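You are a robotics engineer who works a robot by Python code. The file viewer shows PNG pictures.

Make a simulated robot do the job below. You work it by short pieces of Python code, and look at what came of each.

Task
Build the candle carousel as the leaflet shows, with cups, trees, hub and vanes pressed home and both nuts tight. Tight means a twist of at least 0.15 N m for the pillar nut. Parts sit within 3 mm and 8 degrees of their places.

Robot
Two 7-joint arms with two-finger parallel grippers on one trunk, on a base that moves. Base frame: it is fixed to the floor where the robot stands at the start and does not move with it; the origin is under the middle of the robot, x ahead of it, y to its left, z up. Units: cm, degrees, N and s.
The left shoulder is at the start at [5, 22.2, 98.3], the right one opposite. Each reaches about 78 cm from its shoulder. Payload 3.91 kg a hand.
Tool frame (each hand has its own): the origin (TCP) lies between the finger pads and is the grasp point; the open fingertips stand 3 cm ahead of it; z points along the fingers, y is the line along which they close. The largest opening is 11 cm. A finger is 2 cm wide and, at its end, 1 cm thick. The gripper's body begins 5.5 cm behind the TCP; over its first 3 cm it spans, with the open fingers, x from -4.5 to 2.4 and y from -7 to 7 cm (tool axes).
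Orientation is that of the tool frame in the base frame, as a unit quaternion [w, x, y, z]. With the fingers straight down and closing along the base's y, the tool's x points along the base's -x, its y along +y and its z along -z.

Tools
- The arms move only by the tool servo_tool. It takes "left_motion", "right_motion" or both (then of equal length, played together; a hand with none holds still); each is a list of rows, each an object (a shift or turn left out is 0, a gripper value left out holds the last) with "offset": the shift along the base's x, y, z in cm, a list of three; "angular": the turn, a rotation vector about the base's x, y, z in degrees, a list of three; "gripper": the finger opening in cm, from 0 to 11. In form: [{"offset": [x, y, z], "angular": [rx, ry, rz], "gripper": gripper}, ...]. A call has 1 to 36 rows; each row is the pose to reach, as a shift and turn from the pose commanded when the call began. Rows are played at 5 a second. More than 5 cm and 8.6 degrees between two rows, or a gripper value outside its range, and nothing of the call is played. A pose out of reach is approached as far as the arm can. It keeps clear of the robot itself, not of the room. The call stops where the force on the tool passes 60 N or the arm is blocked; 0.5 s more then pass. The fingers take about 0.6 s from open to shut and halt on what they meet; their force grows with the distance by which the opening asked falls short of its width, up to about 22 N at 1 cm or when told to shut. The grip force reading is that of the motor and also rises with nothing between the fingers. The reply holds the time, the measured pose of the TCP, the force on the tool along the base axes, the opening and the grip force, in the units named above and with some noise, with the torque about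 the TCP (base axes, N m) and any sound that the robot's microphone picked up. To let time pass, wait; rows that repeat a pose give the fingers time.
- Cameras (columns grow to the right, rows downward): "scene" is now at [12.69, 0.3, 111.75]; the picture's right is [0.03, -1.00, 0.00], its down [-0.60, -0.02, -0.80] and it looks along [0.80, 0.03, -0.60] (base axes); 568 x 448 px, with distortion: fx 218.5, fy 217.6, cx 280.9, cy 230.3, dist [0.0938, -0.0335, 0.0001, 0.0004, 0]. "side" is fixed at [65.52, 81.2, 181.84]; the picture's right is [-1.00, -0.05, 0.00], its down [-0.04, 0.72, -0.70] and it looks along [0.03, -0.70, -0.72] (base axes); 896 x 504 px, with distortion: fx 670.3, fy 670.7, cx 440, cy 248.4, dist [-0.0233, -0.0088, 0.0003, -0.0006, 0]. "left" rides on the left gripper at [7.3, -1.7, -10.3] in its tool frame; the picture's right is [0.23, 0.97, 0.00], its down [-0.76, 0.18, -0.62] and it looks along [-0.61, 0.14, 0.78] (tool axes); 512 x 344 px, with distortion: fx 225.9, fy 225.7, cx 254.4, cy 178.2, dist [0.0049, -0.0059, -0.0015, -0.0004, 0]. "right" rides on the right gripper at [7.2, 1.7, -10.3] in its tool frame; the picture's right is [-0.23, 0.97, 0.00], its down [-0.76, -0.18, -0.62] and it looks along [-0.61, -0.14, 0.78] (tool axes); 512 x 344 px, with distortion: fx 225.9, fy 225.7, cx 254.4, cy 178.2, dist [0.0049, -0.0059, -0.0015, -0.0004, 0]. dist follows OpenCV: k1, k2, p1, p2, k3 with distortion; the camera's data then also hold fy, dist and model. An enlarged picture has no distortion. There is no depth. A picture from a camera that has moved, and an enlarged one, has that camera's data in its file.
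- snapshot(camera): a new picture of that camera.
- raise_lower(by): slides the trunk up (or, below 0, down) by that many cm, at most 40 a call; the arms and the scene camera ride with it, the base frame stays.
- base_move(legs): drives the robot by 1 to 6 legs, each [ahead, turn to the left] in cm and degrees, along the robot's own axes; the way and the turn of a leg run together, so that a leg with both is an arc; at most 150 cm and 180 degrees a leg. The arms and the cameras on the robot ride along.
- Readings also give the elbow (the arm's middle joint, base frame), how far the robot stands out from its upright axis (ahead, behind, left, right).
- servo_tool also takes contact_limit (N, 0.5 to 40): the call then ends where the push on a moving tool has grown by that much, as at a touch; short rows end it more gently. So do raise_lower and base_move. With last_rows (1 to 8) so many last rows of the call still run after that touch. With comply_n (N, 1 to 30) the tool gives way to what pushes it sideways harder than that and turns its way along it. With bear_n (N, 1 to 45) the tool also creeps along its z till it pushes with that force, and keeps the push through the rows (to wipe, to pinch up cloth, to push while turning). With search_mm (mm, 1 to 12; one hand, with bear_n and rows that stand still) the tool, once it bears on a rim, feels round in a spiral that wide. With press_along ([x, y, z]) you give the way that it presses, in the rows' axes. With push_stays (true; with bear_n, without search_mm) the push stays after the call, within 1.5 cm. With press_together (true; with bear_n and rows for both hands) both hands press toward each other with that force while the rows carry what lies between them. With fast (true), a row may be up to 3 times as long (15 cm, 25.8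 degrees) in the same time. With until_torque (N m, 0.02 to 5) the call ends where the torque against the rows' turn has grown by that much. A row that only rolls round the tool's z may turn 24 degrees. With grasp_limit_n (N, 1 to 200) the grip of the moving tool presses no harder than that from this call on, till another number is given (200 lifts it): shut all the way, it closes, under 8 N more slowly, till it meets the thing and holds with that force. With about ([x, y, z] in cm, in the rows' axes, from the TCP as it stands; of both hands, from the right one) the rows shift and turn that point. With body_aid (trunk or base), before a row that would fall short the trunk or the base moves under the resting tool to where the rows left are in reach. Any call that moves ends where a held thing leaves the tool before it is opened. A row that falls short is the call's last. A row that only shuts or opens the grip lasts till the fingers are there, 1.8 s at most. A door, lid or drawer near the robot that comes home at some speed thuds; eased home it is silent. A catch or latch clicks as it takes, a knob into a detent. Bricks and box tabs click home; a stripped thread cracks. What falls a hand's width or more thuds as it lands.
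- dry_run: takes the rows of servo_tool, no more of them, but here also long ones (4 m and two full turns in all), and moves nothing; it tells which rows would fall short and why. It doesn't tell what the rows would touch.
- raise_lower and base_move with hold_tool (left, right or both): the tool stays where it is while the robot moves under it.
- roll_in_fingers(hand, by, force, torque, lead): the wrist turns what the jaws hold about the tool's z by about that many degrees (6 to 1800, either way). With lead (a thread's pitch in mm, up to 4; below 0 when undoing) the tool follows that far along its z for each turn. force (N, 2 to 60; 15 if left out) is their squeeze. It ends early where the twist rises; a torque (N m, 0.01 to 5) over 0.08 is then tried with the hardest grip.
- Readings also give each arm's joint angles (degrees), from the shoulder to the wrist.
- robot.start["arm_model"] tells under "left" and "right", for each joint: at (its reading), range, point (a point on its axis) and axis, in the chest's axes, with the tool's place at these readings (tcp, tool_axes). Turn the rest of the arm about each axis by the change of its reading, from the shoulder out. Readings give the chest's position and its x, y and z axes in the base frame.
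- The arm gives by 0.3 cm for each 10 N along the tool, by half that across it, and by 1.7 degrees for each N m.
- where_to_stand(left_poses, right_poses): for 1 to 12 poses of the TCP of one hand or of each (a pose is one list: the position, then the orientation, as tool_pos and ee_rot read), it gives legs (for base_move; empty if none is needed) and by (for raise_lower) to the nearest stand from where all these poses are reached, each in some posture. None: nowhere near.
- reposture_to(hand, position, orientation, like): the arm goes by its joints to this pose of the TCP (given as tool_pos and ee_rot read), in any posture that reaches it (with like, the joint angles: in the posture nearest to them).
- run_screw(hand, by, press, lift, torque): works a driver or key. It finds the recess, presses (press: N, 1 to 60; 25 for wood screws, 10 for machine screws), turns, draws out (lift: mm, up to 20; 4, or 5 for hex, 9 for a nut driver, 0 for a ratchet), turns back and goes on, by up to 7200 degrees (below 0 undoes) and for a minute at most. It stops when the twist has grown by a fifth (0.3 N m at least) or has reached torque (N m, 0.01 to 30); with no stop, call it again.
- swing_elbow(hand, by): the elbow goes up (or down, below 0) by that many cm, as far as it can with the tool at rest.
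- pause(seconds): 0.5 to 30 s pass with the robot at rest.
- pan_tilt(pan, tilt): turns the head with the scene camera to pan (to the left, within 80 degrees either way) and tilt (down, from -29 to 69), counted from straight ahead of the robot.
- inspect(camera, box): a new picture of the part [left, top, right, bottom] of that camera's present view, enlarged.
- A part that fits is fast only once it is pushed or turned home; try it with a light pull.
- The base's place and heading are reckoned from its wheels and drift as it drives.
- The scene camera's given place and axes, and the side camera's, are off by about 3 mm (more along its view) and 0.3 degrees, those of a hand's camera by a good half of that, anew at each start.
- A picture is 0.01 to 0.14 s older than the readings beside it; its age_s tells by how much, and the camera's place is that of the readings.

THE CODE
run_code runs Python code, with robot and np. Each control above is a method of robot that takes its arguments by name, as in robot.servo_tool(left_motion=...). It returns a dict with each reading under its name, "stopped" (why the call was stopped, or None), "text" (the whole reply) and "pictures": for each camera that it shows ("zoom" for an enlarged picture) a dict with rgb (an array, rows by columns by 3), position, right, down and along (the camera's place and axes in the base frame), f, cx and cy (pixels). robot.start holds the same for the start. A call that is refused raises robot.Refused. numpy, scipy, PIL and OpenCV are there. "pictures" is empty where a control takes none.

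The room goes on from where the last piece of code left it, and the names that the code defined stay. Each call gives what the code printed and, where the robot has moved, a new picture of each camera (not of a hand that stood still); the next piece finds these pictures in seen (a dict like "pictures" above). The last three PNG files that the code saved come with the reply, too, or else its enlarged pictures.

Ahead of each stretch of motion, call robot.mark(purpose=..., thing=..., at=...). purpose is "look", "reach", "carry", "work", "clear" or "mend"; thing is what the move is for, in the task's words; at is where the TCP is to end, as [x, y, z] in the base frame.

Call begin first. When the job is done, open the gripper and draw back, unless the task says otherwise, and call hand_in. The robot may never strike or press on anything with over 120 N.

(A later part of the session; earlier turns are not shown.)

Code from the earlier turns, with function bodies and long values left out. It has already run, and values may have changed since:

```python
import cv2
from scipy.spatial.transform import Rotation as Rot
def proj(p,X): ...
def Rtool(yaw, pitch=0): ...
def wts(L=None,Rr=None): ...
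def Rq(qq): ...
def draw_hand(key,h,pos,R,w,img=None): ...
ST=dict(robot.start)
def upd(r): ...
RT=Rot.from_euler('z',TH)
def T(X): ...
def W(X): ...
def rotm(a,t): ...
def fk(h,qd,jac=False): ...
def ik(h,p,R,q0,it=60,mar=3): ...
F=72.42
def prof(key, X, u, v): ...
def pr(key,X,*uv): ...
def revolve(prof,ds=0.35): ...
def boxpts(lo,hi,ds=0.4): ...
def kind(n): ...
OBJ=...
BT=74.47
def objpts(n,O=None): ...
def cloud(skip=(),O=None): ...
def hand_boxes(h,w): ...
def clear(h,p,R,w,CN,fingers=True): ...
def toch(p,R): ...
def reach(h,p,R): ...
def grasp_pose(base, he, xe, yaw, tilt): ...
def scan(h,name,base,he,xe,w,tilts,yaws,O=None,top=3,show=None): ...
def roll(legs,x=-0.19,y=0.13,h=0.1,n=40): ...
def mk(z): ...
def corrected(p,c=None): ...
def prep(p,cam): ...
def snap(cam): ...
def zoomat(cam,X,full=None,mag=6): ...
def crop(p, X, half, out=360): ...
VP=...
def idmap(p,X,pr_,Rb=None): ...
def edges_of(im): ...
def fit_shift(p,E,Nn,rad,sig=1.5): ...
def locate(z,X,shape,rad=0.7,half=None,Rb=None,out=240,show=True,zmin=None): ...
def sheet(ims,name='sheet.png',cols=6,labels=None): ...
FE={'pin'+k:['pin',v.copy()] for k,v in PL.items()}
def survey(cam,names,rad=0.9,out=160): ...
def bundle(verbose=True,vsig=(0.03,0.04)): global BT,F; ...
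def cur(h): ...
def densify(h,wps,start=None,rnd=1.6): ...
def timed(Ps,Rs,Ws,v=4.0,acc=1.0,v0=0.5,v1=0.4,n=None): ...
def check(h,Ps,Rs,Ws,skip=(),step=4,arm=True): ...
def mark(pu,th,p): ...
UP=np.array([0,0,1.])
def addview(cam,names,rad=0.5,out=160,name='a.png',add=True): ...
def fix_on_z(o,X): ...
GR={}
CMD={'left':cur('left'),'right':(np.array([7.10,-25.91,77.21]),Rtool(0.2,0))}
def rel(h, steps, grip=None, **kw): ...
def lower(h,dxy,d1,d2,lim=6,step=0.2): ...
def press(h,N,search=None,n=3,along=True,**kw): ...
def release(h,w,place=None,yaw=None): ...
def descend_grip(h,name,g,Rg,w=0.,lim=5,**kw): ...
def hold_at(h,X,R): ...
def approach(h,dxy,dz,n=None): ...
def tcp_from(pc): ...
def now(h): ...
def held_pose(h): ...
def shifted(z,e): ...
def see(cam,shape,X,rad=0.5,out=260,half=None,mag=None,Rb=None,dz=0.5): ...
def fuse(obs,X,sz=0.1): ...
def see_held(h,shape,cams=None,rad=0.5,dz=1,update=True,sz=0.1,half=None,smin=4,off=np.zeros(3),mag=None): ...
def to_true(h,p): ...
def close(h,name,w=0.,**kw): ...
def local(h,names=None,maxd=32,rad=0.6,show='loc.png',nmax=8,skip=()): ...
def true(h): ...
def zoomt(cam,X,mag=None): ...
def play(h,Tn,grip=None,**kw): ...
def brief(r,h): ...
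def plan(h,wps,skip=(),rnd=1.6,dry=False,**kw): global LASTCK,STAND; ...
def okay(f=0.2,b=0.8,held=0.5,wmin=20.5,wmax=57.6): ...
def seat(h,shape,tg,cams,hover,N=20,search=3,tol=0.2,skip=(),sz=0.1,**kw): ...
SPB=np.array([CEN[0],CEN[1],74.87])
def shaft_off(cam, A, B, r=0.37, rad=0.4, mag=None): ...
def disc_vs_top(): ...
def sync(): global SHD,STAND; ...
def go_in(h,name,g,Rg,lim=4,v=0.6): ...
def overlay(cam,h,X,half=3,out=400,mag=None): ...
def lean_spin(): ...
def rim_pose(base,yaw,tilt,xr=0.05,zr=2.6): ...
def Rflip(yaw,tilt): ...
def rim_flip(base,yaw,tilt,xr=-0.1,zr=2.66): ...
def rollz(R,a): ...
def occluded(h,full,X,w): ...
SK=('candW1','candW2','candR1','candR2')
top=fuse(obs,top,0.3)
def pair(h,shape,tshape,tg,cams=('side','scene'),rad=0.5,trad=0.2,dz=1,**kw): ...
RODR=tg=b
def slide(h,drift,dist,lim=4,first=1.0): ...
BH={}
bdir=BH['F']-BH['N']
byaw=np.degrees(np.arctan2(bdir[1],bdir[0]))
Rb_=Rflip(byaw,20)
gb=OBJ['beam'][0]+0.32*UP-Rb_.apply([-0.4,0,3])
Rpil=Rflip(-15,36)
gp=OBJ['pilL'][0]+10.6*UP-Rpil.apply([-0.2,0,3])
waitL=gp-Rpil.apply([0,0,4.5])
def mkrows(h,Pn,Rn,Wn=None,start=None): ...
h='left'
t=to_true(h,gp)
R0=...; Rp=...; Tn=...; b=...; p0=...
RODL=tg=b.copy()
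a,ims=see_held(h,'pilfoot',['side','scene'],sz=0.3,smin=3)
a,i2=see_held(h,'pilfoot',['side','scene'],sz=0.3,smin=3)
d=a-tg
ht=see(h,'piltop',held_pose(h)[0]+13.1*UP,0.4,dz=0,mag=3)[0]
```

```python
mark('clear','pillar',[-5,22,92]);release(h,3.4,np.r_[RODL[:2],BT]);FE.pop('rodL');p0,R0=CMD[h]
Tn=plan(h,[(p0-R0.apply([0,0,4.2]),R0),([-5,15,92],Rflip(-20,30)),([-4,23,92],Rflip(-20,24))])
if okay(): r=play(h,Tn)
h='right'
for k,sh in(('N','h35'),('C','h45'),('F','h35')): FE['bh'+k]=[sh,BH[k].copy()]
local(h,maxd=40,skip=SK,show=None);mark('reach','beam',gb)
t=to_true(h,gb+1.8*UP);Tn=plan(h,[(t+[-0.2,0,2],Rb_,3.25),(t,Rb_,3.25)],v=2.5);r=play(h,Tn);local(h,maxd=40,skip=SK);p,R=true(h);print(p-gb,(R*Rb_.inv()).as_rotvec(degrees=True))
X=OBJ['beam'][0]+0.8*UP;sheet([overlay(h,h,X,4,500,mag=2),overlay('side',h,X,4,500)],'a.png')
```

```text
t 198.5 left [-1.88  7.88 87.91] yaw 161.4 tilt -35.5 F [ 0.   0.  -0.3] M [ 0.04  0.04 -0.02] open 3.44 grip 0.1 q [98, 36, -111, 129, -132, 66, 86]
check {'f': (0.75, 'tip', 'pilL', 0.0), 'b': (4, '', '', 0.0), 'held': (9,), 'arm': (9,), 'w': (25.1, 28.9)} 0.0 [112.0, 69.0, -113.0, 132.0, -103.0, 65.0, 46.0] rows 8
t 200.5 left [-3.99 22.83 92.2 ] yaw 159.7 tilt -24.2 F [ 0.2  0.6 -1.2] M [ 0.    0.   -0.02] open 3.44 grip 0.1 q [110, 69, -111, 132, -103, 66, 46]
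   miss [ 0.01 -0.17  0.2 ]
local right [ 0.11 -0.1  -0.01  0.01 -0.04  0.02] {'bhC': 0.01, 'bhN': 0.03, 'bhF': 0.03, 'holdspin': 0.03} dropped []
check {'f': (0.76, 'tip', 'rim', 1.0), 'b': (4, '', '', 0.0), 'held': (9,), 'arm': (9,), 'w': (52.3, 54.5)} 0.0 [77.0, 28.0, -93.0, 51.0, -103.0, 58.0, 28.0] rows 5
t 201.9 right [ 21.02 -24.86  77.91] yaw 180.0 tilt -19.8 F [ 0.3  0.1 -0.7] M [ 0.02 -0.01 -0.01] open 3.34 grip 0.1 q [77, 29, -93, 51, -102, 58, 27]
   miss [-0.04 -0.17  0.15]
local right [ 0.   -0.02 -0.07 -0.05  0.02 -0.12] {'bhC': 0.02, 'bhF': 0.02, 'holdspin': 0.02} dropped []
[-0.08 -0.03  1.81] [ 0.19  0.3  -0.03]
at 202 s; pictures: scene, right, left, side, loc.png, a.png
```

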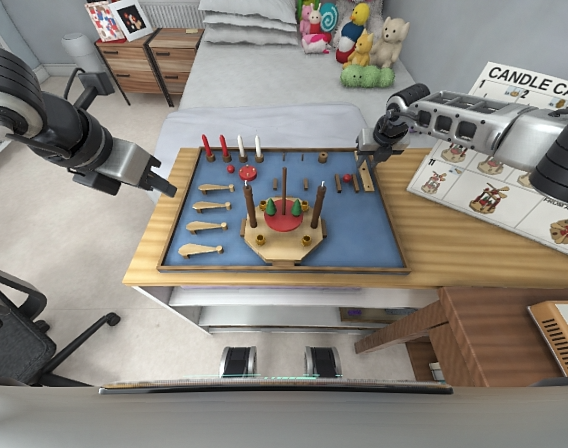

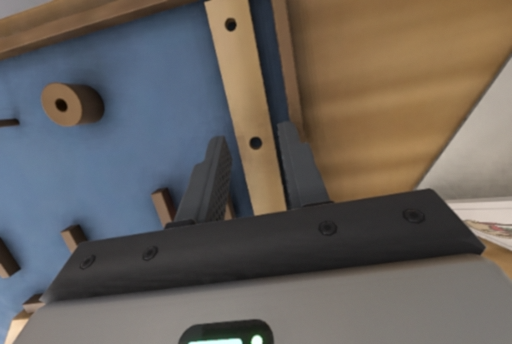

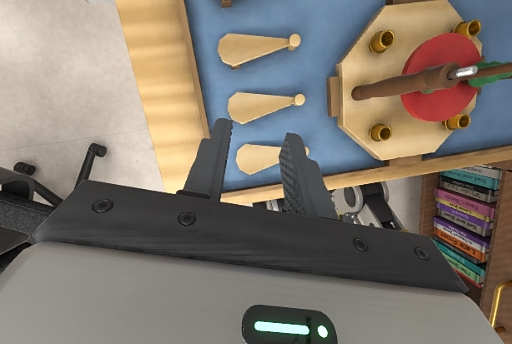

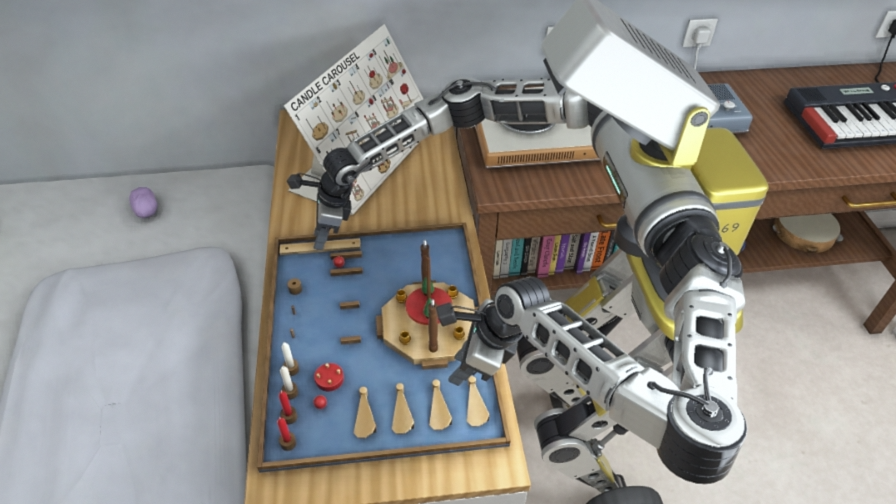

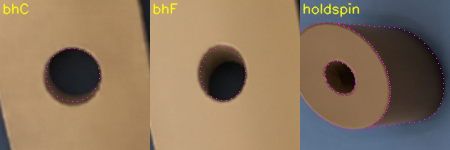

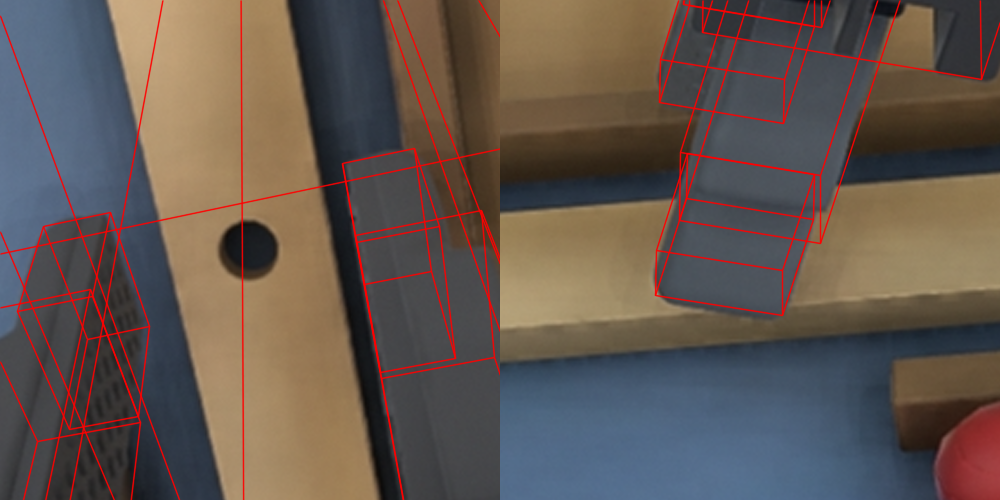

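```python
def edge_scan(cam,A,B,nrm,lo,hi,mag=None):
    M=(A+B)/2;c=crop(zoomt(cam,M,mag),M,np.linalg.norm(B-A)/2+max(abs(lo),abs(hi))+0.3,500);pts=A+(B-A)*np.linspace(0,1,50)[:,None];g=cv2.GaussianBlur(c['rgb'].astype(np.float32),(0,0),1.2)
    def samp(X):
        uv=proj(c,X).astype(np.float32);return cv2.remap(g,uv[None,:,0].copy(),uv[None,:,1].copy(),cv2.INTER_LINEAR)[0]
    offs=np.arange(lo,hi,0.01);sc=np.array([np.linalg.norm((samp(pts+nrm*(o+0.03))-samp(pts+nrm*(o-0.03))).mean(0)) for o in offs])
    pk=[(round(float(offs[i]),2),round(float(sc[i]),0)) for i in range(2,len(sc)-2) if sc[i]==sc[max(0,i-8):i+9].max() and sc[i]>6];return pk
V=np.array([0,1.,0]);vc=OBJ['beam'][0][1]
print('beam top edges',edge_scan(h,np.array([24,vc,F+0.78]),np.array([27,vc,F+0.78]),V,-2,2,mag=2))
for z in (0,1.2): print('rim at height',z,edge_scan(h,np.array([25,vc-2.7,F+z]),np.array([28,vc-2.7,F+z]),V,-0.9,0.7,mag=2))
print('side rim foot',edge_scan('side',np.array([4,vc-2.7,F]),np.array([10,vc-2.7,F]),V,-1.8,0.7))
```

```text
beam top edges [(-1.85, 8.0), (-1.69, 10.0), (-1.32, 109.0), (1.3, 108.0), (1.64, 6.0), (1.91, 6.0)]
rim at height 0 [(-0.85, 32.0), (-0.01, 46.0)]
rim at height 1.2 [(-0.72, 34.0), (0.05, 48.0)]
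side rim foot [(-1.11, 22.0), (0.01, 13.0), (0.22, 7.0)]
at 202 s; pictures: 1369_zoom.png, 1371_zoom.png, 1373_zoom.png
```

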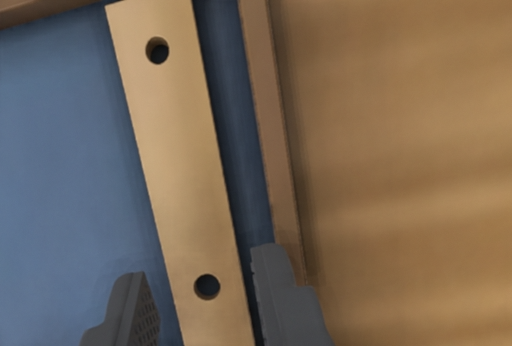

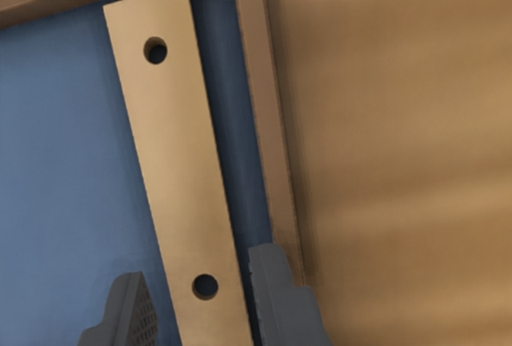

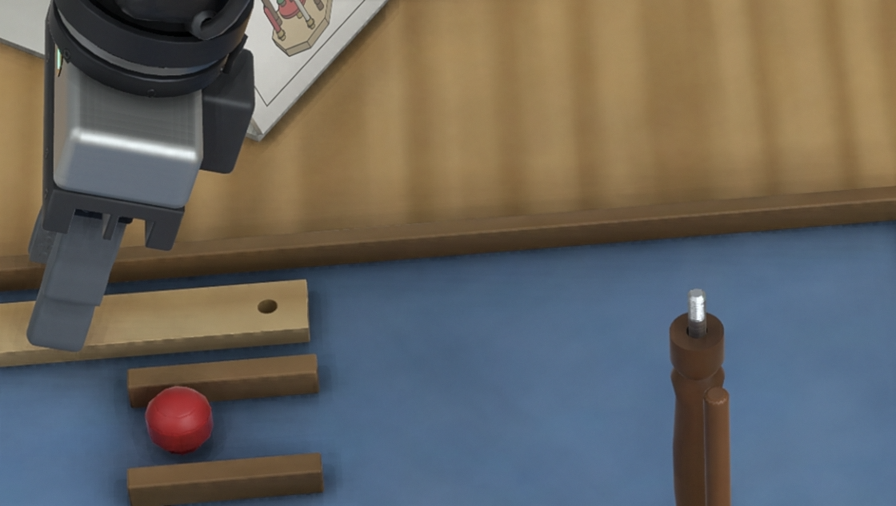

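```python
t=to_true(h,gb+[0,0.24,0]);d=t-CMD[h][0];print(d)
r=rel(h,[[d[0],d[1],-0.3],[d[0],d[1],-0.55]]);local(h,maxd=40,skip=SK,show=None);p,R=true(h);e=p-gb-[0,0.24,0];print(e)
r=lower(h,-0.7*e[:2]*(abs(e[1])>0.06),0.15,e[2]-0.15,lim=3.5,step=0.2);local(h,maxd=40,skip=SK,show=None);p,R=true(h);print(p-gb,'corner',(p+R.apply([-1,0,3]))[2]-F)
sheet([overlay(h,h,X,4,400,mag=2),overlay('side',h,X,4,400)],'a.png')
```

```text
[ 0.08  0.27 -1.81]
t 202.6 right [ 21.04 -24.49  77.22] yaw 180.0 tilt -19.9 F [-0.5 -0.3 -0.3] M [-0.01  0.01  0.03] open 3.34 grip 0.1 q [77, 28, -93, 50, -103, 58, 27]
   miss [-0.11 -0.07  0.01]
local right [ 0.06  0.02 -0.16 -0.07  0.03 -0.17] {'bhC': 0.02, 'holdspin': 0.02} dropped []
[-0.03  0.1   1.26]
t 204.5 right [ 21.33 -24.52  76.05] yaw 180.0 tilt -19.9 F [-1.1 -0.3  1.7] M [-0.02  0.03 -0.03] open 3.34 grip 0.4 q [75, 26, -92, 47, -102, 56, 26]
   miss [ 0.16 -0.04  0.1 ]
local right [ 0.14 -0.02 -0.16 -0.06  0.02 -0.14] {'bhC': 0.01, 'holdspin': 0.02} dropped []
[0.15 0.2  0.04] corner 0.15423187423603224
at 205 s; pictures: scene, right, side, a.png
```

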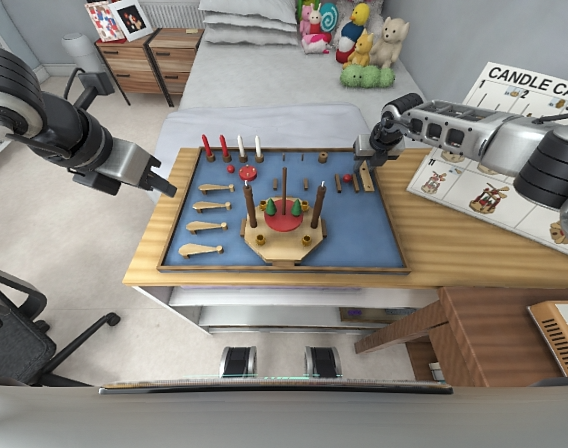

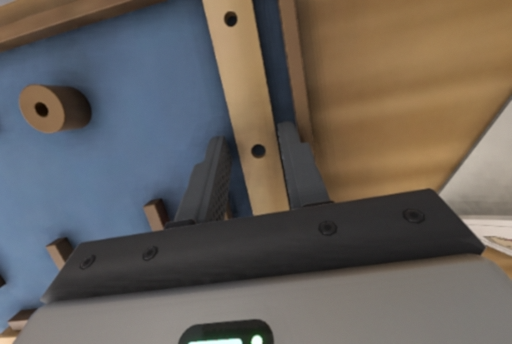

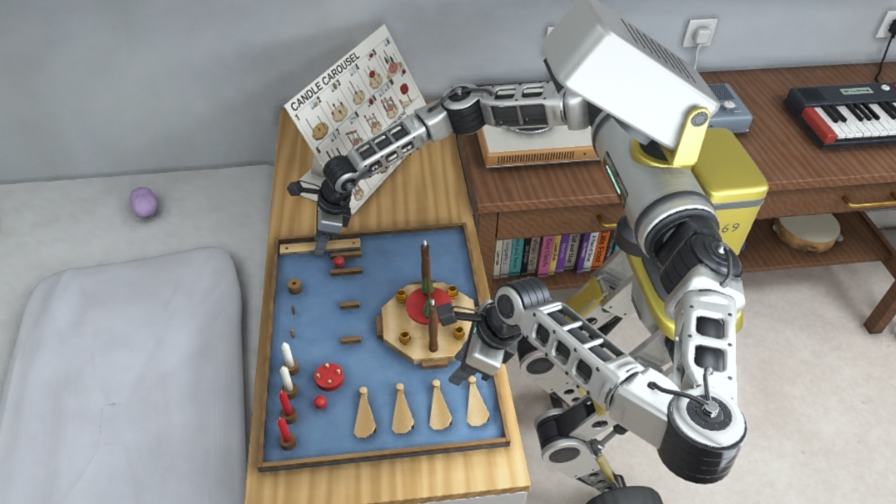

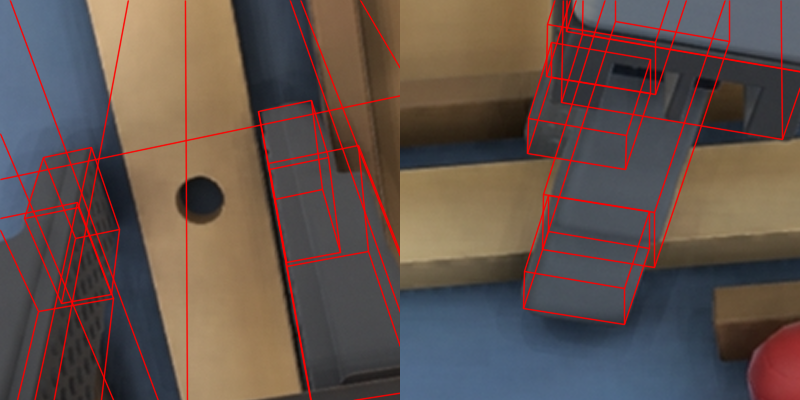

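```python
for k in'NCF': FE.pop('bh'+k)
close(h,'beam')
obs=[see(c,'spintop',top,0.9)[1] for c in('side','scene')];top=fuse(obs,top,0.3);print('top',top-SPB);lean_spin()
ob=[see(c,'rodtop',RODR,0.2,dz=0)[1] for c in('side','scene')];RODR=fuse(ob,RODR,0.1);ob=[see(c,'rodtop',RODL,0.2,dz=0)[1] for c in('side','scene')];RODL=fuse(ob,RODL,0.1);print(RODR,RODL)
rd=RODL-RODR;ryaw=np.degrees(np.arctan2(rd[1],rd[0]));p,R=true(h);hy=np.degrees(np.arctan2(*R.apply([0,1,0])[[1,0]]));print(ryaw,hy)
Rp=Rflip(ryaw,20);pp=hold_at(h,top+1.5*UP,Rp);p0,R0=CMD[h]
Tn=plan(h,[(p0+[0,0.15,5],R0),([18,-20,90],Rflip(15,20)),([9,-9,99],Rflip(60,20)),(pp+[0.7,-0.7,1.6],Rp),(pp,Rp)],dry=True,v=3.6,acc=0.6)
if okay(f=-0.1):
    mark('carry','beam',pp);r=play(h,Tn);local(h,maxd=45,skip=SK);X=held_pose(h)[0];print(X-top)
    sheet([crop(zoomt(c,X,m),X,hf,500)['rgb'] for c,m,hf in((h,1.3,9),('side',5,10),('scene',3,10))],'b.png')
```

```text
t 205.1 right [ 21.34 -24.51  76.05] yaw 180.0 tilt -19.9 F [-0.6 -0.5  1.5] M [-0.02 -0.01  0.02] open 2.56 grip 22.0 q [75, 26, -93, 47, -102, 56, 26]
local right [ 0.16 -0.1  -0.07 -0.03  0.   -0.06] {'holdspin': 0.01} dropped []
   in tool [-0.7   0.14  3.36]
  seen side spintop [-0.5  -0.07 92.79] sc 6.5
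  seen scene spintop [-0.51 -0.08 92.79] sc 9.3
top [-0.02 -0.01 17.91]
  seen side rodtop [-0.57 -7.64 89.58] sc 6.3
  seen scene rodtop [-0.64 -7.61 89.58] sc 7.1
  seen side rodtop [-0.43  7.42 89.57] sc 8.2
  seen scene rodtop [-0.45  7.43 89.57] sc 8.1
[-0.58 -7.64 89.56] [-0.44  7.42 89.57]
89.44764960861468 -90.12212325159528
check {'f': (0.76, 'tip', 'rim', 0.0), 'b': (4, '', '', 0.0), 'held': (1.31, 'spin', 1.0), 'arm': (9,), 'w': (41.0, 55.1)} 0.02 [93.0, 27.0, -81.0, 99.0, -80.0, 80.0, -17.0] rows 20
dry: every row is in reach
t 209.8 right [-0.58 -0.57 97.62] yaw -90.3 tilt -19.9 F [-0.8 -0.2  0.5] M [ 0.01 -0.01  0.01] open 2.56 grip 22.4 q [93, 27, -82, 99, -80, 80, -17]
   miss [-0.08  0.   -0.05]
local right [-0.01  0.21 -0.06  0.04 -0.03  0.17] {'cupNL': 0.01, 'cupFL': 0.03, 'vane4': 0.02} dropped []
[-0.06  0.15  1.55]
at 210 s; pictures: scene, right, side, loc.png, b.png
```

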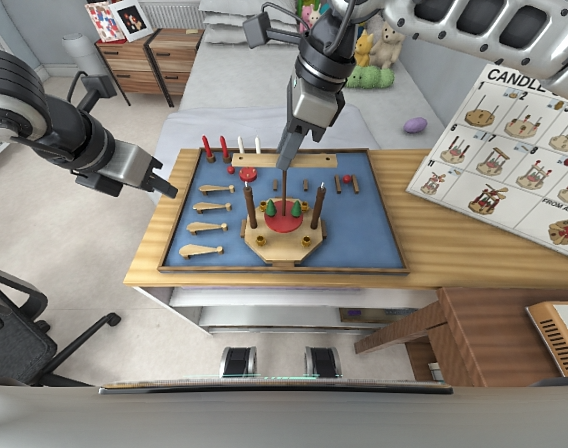

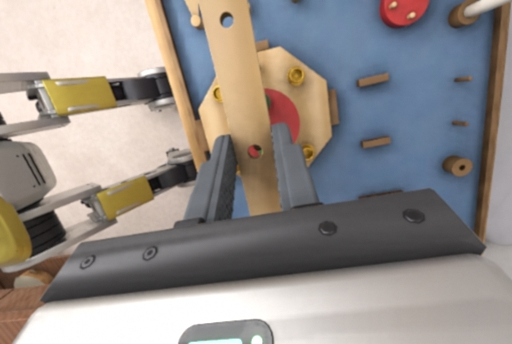

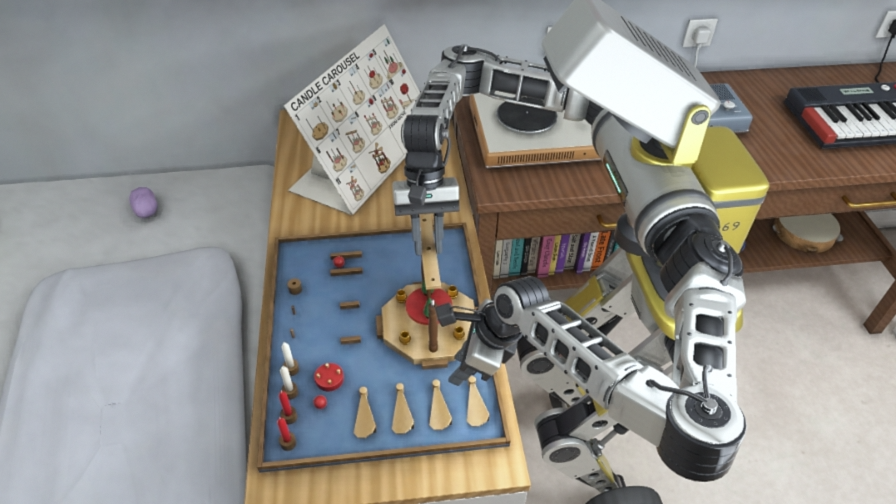

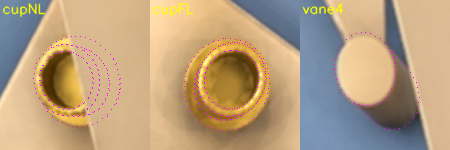

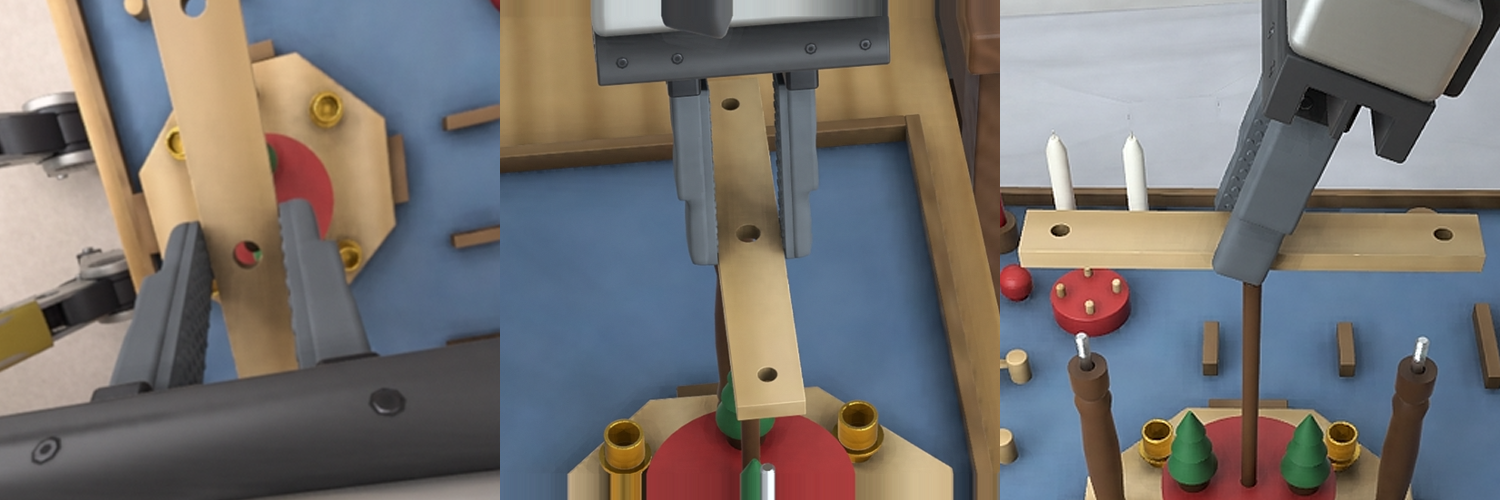

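```python
import inspect as _i
print(CMD['right'],cur('right'),true('right'))
```

```text
(array([-0.5 , -0.57, 97.67]), Rotation.from_matrix(array([[ 0.01,  1.  ,  0.  ],
                            [ 0.94, -0.01,  0.34],
                            [ 0.34,  0.  , -0.94]]))) (array([-0.58, -0.57, 97.62]), Rotation.from_matrix(array([[ 0.  ,  1.  ,  0.  ],
                            [ 0.94, -0.  ,  0.34],
                            [ 0.34,  0.  , -0.94]]))) (array([-0.56, -0.41, 97.72]), Rotation.from_matrix(array([[ 0.  ,  1.  ,  0.  ],
                            [ 0.94, -0.  ,  0.34],
                            [ 0.34,  0.  , -0.94]])))
at 210 s; pictures: none, as the robot has not moved
```

```python
h='right'
local(h,maxd=40,skip=SK,show=None)
X,Rb=held_pose(h);print(X,Rb.as_euler('zyx',degrees=True),GR[h])
ims=[]
for c in ['side','scene','right']:
    z=zoomt(c,X,mag=3 if c!='right' else 1.5);ims.append(crop(z,X,11,600)['rgb'])
sheet(ims,'a.png',3)
```

```text
local right [-0.01  0.21 -0.06  0.04 -0.03  0.17] {'cupNL': 0.01, 'cupFL': 0.03, 'vane4': 0.02} dropped []
[-0.56  0.06 94.33] [89.83 -0.29 -0.04] [-0.7   0.    3.36]
at 210 s; pictures: a.png
```

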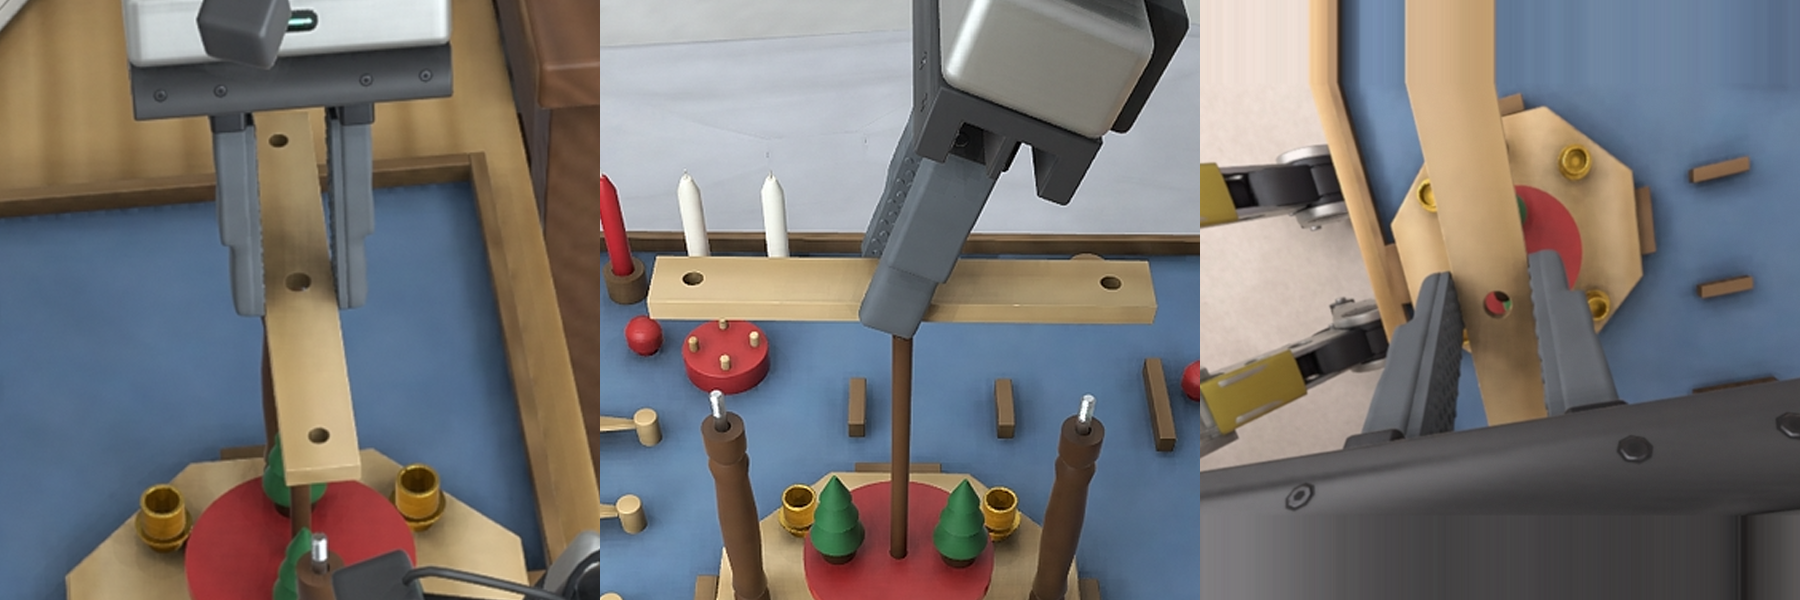

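```python
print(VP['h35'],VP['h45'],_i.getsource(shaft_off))
def beam_holes(X,dz=0):
    ims=[];res={}
    for n,o,sh,cams in [('L',[0,7.5,0],'h35',['side','scene']),('R',[0,-7.5,0],'h35',['side','scene']),('C',[0,0,0],'h45',['side','right'])]:
        Xh=X+np.array(o)+0.78*UP;obs=[see(c,sh,Xh,0.4,dz=0,half=1.2)[1] for c in cams]
        res[n]=fuse([a for a in obs if a['sc']>3],Xh,0.3);print(n,res[n]);ims+=[a['im'] for a in obs]
    return res,ims
res,ims=beam_holes(X)
for n,Rr in [('rodL',RODL),('rodR',RODR)]:
    obs=[see(c,'rodtop',Rr,0.4,dz=0)[1] for c in (['side','scene'] if n=='rodL' else ['scene'])];print(n,fuse(obs,Rr,0.1),Rr);ims+=[a['im'] for a in obs]
sheet(ims,'a.png',5)
```

```text
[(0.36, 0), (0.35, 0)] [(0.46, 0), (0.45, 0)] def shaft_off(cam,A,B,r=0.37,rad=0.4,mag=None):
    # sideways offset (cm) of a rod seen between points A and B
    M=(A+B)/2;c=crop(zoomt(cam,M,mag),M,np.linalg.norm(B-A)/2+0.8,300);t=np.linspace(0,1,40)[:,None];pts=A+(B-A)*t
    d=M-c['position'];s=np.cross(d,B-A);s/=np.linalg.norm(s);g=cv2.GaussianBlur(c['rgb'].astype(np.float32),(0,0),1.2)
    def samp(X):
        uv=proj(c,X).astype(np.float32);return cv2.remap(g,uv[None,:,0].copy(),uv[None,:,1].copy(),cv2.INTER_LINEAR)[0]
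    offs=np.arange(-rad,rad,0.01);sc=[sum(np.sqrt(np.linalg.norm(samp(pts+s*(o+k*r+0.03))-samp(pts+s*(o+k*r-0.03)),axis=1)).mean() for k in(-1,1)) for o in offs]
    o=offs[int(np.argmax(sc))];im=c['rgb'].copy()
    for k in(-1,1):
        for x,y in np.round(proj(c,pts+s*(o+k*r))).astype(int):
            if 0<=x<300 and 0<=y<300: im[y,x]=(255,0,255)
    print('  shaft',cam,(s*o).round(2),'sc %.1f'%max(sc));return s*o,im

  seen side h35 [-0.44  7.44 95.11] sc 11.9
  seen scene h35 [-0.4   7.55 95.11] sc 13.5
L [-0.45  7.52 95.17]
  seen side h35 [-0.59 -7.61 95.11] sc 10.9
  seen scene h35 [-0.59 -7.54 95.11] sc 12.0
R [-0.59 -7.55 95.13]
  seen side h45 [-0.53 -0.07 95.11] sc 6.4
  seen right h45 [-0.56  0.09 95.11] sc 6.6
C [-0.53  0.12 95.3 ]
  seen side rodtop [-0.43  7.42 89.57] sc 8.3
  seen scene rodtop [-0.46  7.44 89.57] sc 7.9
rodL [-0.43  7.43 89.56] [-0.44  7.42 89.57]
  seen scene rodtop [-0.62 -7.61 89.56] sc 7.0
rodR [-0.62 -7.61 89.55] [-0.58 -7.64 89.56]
at 210 s; pictures: a.png
```

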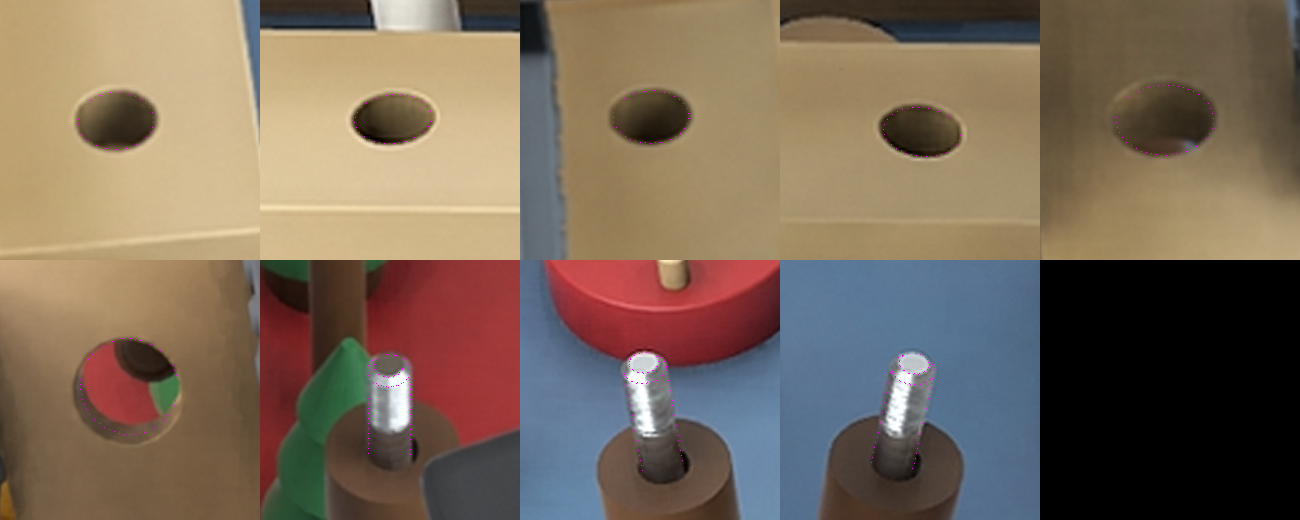

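```python
o1,i1=shaft_off('scene',np.array([top[0],top[1],87.5]),np.array([top[0],top[1],91.5]))
print(VP['spintop'])
mark('carry','beam',np.array([-0.5,-0.6,91.2]))
if np.linalg.norm(o1)<0.15:
    r=lower(h,np.array([0.01,-0.09]),1.2,3.1,lim=2.5,step=0.3)
    print(r['text'][:600])
    local(h,maxd=40,skip=SK,show=None)
    X,Rb=held_pose(h);print(X)
    res,ims=beam_holes(X);sheet(ims,'a.png',6)
```

```text
shaft scene [ 0.    0.01 -0.  ] sc 17.6
[(0.37, -3), (0.37, -0.1), (0.28, 0)]
t 212.9 right [-0.32 -0.84 93.43] yaw -90.5 tilt -19.9 F [ 0.3 -0.5 -0.3] M [0.04 0.   0.04] open 2.56 grip 22.1 q [88, 28, -84, 100, -84, 76, -18]
   miss [ 0.17 -0.17  0.06]
t: 212.9
left_tool_pos: [64.18, 19.14, 92.15]
left_ee_rot: [0.018, 0.974, -0.09, 0.206]
left_wrist_force: [0.7, 0.1, 1.4]
left_torque: [0.02, -0.03, 0.0]
left_opening: 3.44
left_grasp_force: 0.0
left_joint angles: [110.3, 68.2, -111.8, 131.8, -103.5, 65.6, 46.3]
left_elbow: [37.57, 41.98, 112.82]
right_tool_pos: [71.67, -3.55, 93.43]
right_ee_rot: [-0.132, 0.64, 0.749, 0.111]
right_wrist_force: [0.4, -0.4, -0.3]
right_torque: [0.04, 0.01, 0.04]
right_opening: 2.56
right_grasp_force: 22.1
right_joint angles: [88.4, 28.3, -84.1, 100.4, -84.5, 76.3, -17.6]
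right_elbow: [66.51, -38.13, 108.6]
righ
local right [ 0.07  0.08  0.07  0.05 -0.05  0.24] {'cupNL': 0.04, 'cupFL': 0.04} dropped []
[-0.47 -0.19 90.16]
  seen side h35 [-0.39  7.29 90.94] sc 12.6
  seen scene h35 [-0.43  7.31 90.94] sc 14.0
L [-0.4   7.3  90.93]
  seen side h35 [-0.56 -7.76 90.94] sc 10.7
  seen scene h35 [-0.61 -7.74 90.94] sc 11.9
R [-0.56 -7.76 90.91]
  seen side h45 [-0.47 -0.19 90.94] sc 5.8
  seen right h45 [-0.71 -0.51 90.94] sc 5.4
C [-0.63 -0.55 90.6 ]
at 213 s; pictures: scene, right, side, a.png
```

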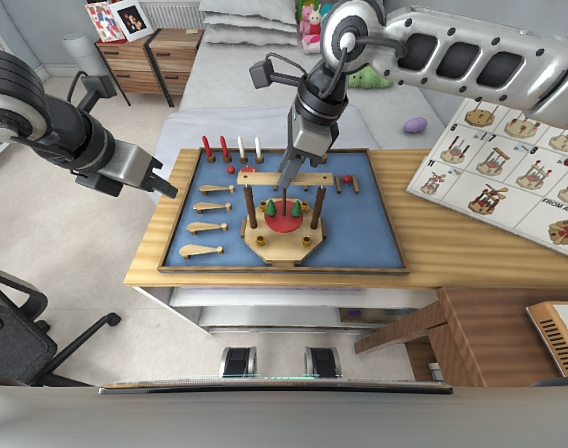

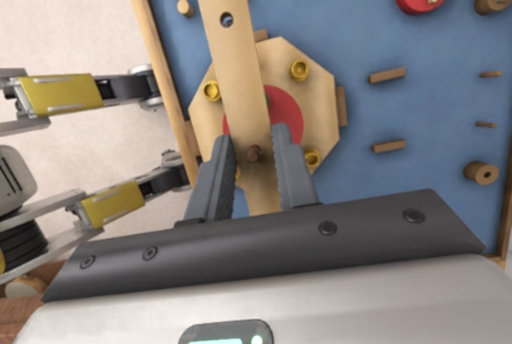

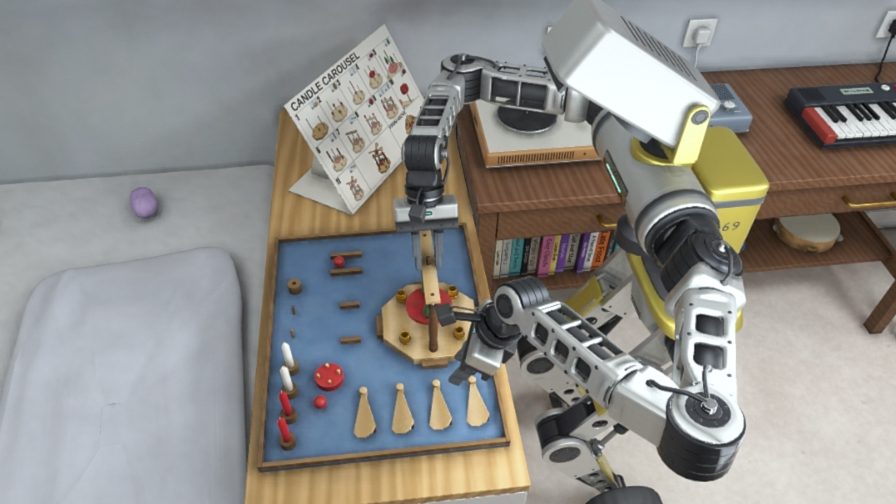

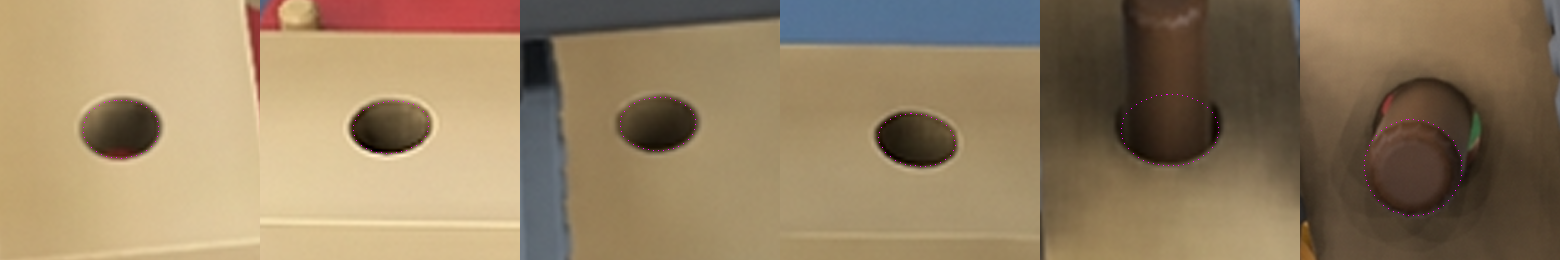

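```python
r=approach(h,np.array([-0.04,0.15]),0.35)
local(h,maxd=40,skip=SK,show=None)
X,Rb=held_pose(h);print(X)
res,ims=beam_holes(X);sheet(ims,'a.png',6)
```

```text
t 213.6 right [-0.53 -0.54 92.98] yaw -90.5 tilt -19.9 F [0.5 0.3 0.1] M [ 0.02 -0.02  0.03] open 2.56 grip 21.9 q [88, 28, -84, 100, -85, 76, -18]
   miss [ 0.01 -0.03 -0.04]
local right [ 0.13  0.13  0.04  0.06 -0.05  0.26] {'cupFR': 0.02, 'cupNL': 0.02, 'cupFL': 0.01} dropped []
[-0.48  0.09 89.65]
  seen side h35 [-0.42  7.53 90.43] sc 12.2
  seen scene h35 [-0.42  7.62 90.43] sc 14.1
L [-0.43  7.59 90.47]
  seen side h35 [-0.59 -7.52 90.43] sc 11.3
  seen scene h35 [-0.59 -7.47 90.43] sc 12.0
R [-0.59 -7.48 90.45]
  seen side h45 [-0.47  0.03 90.43] sc 6.4
  seen right h45 [-0.49  0.13 90.43] sc 6.2
C [-0.47  0.14 90.54]
at 214 s; pictures: scene, right, side, a.png
```

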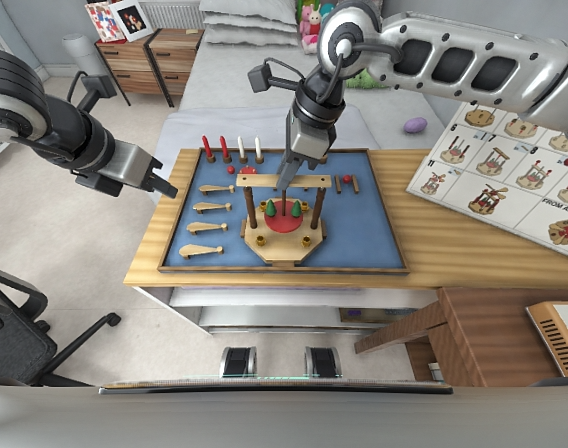

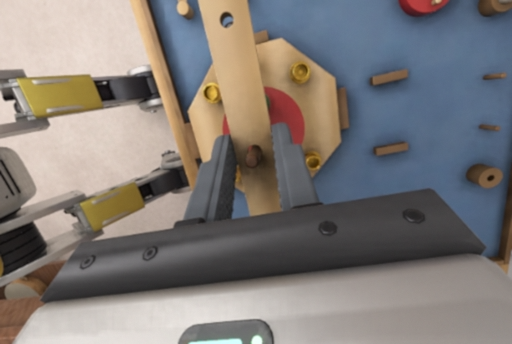

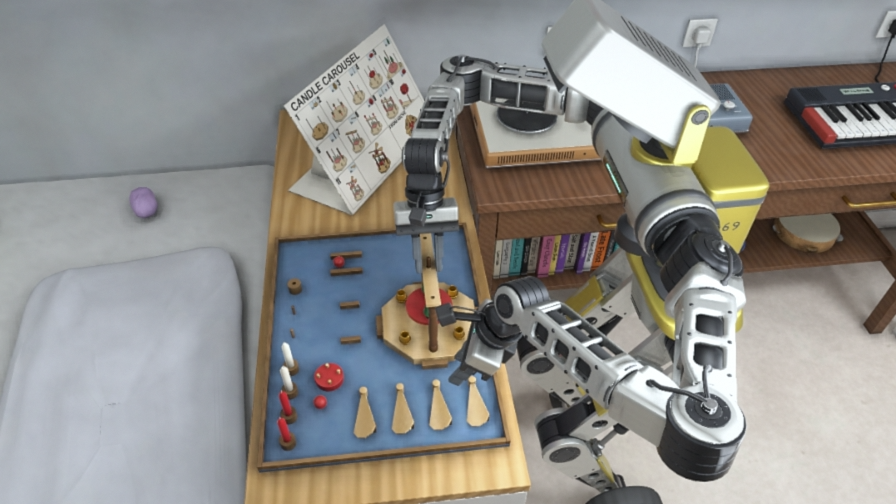

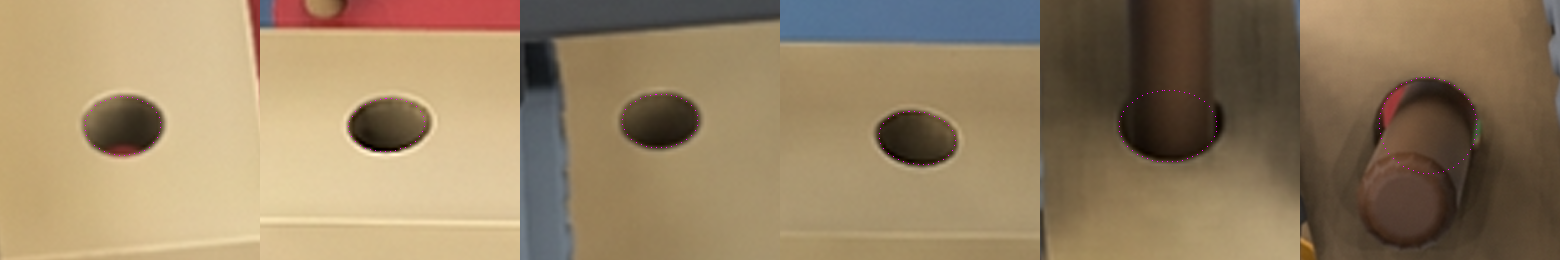

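```python
st=[[0,-0.11,0],[0,-0.11,-0.15]]+[[0,-0.11,-0.15-0.25*(i+1)] for i in range(8)]
r=rel(h,st,contact_limit=2.5)
local(h,maxd=40,skip=SK,show=None)
X,Rb=held_pose(h);print(X)
ims=[]
for c in ['side','scene']:
    z=zoomt(c,X,mag=3);ims.append(crop(z,X,11,700)['rgb'])
sheet(ims,'a.png',3)
```

```text
t 216.4 right [-0.51 -0.7  91.12] yaw -90.5 tilt -19.9 F [-0.4 -0.   0.9] M [0.   0.01 0.  ] open 2.56 grip 22.2 q [86, 28, -86, 101, -87, 74, -18]
   >> stopped in row 10 (right hand): the force on the tool changed by as much as was asked; the commanded pose now lies on the row's line, as far along as the tool got
   miss [ 0.02 -0.07  0.25]
local right [ 0.11  0.07  0.11  0.04 -0.04  0.3 ] {'cupFR': 0.02, 'cupNL': 0.03, 'cupFL': 0.01} dropped []
[-0.53 -0.03 87.83]
at 216 s; pictures: scene, right, side, a.png
```

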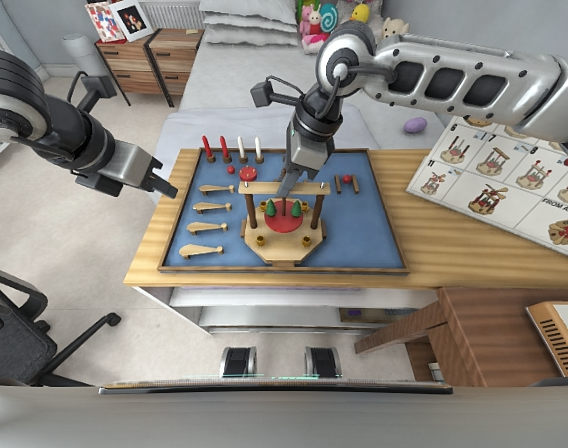

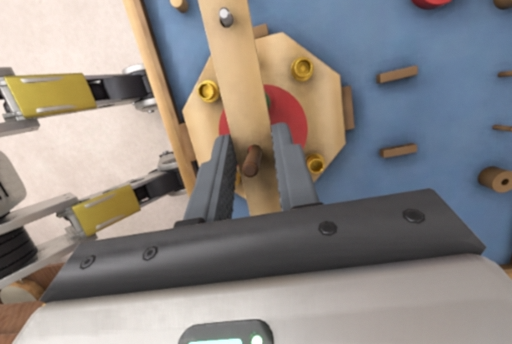

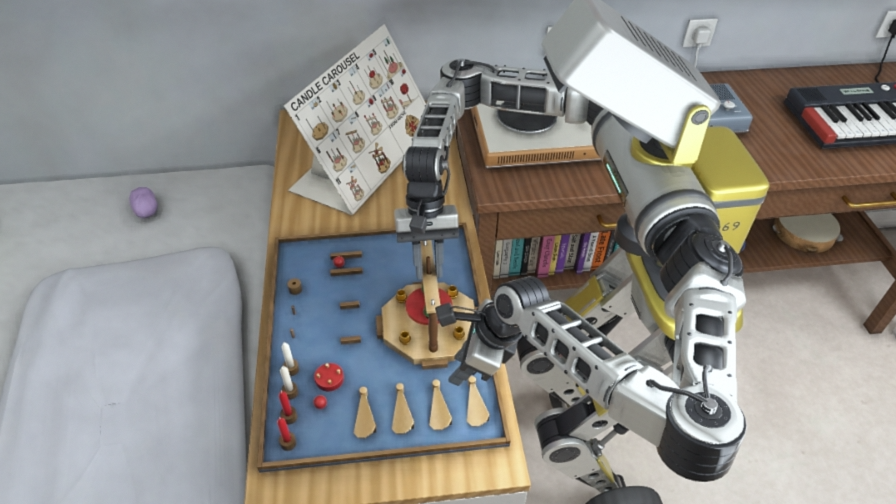

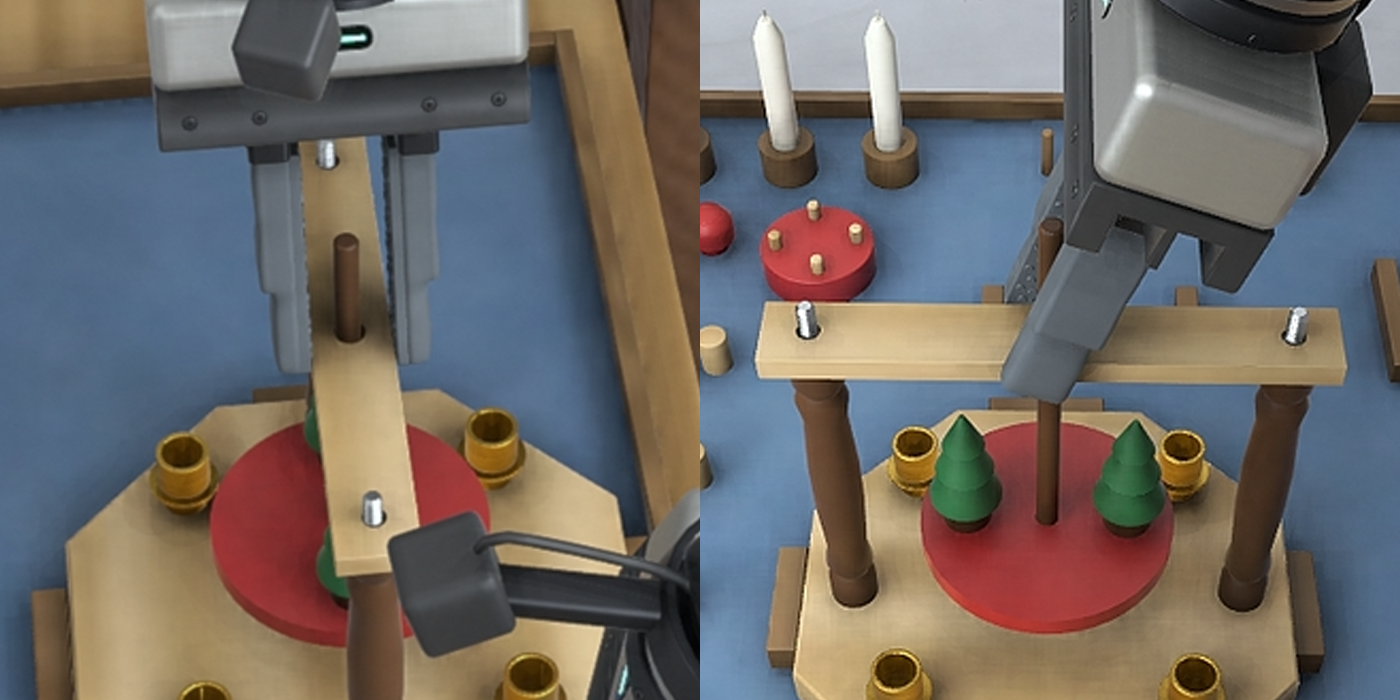

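```python
print(VP['nut'],ST['chest position'],list(FE))
nR=OBJ['nutR'][0]
obs=[see(c,'nut',nR,0.6,dz=1)[1] for c in ['side','scene']];print(fuse(obs,nR,0.05),nR)
for lean in [0,1.5,3]:
    Rg=Rot.from_euler('y',-lean,degrees=True)*Rtool(-90,0);g=nR+0.5*UP-Rg.apply([0,0,3.])
    t=robot.dry_run(right_motion=mkrows(h,np.array([[8,-12,94],g+6*UP,g]),Rot.concatenate([Rg]*3)))['text'];print(lean,Rg.apply([0,0,1]),t[:400])
ims=[crop(zoomt('right',RODL-0.4*UP,6),RODL-0.4*UP,0.9,400)['rgb'],crop(zoomt('scene',RODR-0.4*UP,6),RODR-0.4*UP,0.9,400)['rgb']]+[crop(zoomt(c,nR+UP,6),nR+UP,2.5,400)['rgb'] for c in ['scene','side']]
sheet(ims,'a.png',4)
```

```text
[(0.74, 0), (0.74, 0.35), (1.19, 0.7), (1.19, 1.45), (0.8, 2.05), (0.02, 2.2)] [29.01, -9.46, 109.26] ['nutL', 'nutR', 'hub', 'vane1', 'vane2', 'vane3', 'vane4', 'candR1', 'candR2', 'candW1', 'candW2', 'cupFR', 'cupNR', 'cupFL', 'cupNL', 'holdcandR1', 'holdcandR2', 'holdcandW1', 'holdcandW2', 'holdspin']
  seen side nut [ 17.57 -18.99  72.67] sc 5.4
  seen scene nut [ 17.6  -18.96  72.67] sc 4.9
[ 17.57 -18.96  72.68] [ 17.58 -18.95  72.67]
0 [ 0.  0. -1.] every row is in reach
1.5 [ 0.03  0.   -1.  ] every row is in reach
3 [ 0.05  0.   -1.  ] every row is in reach
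at 216 s; pictures: scene, side, a.png
```

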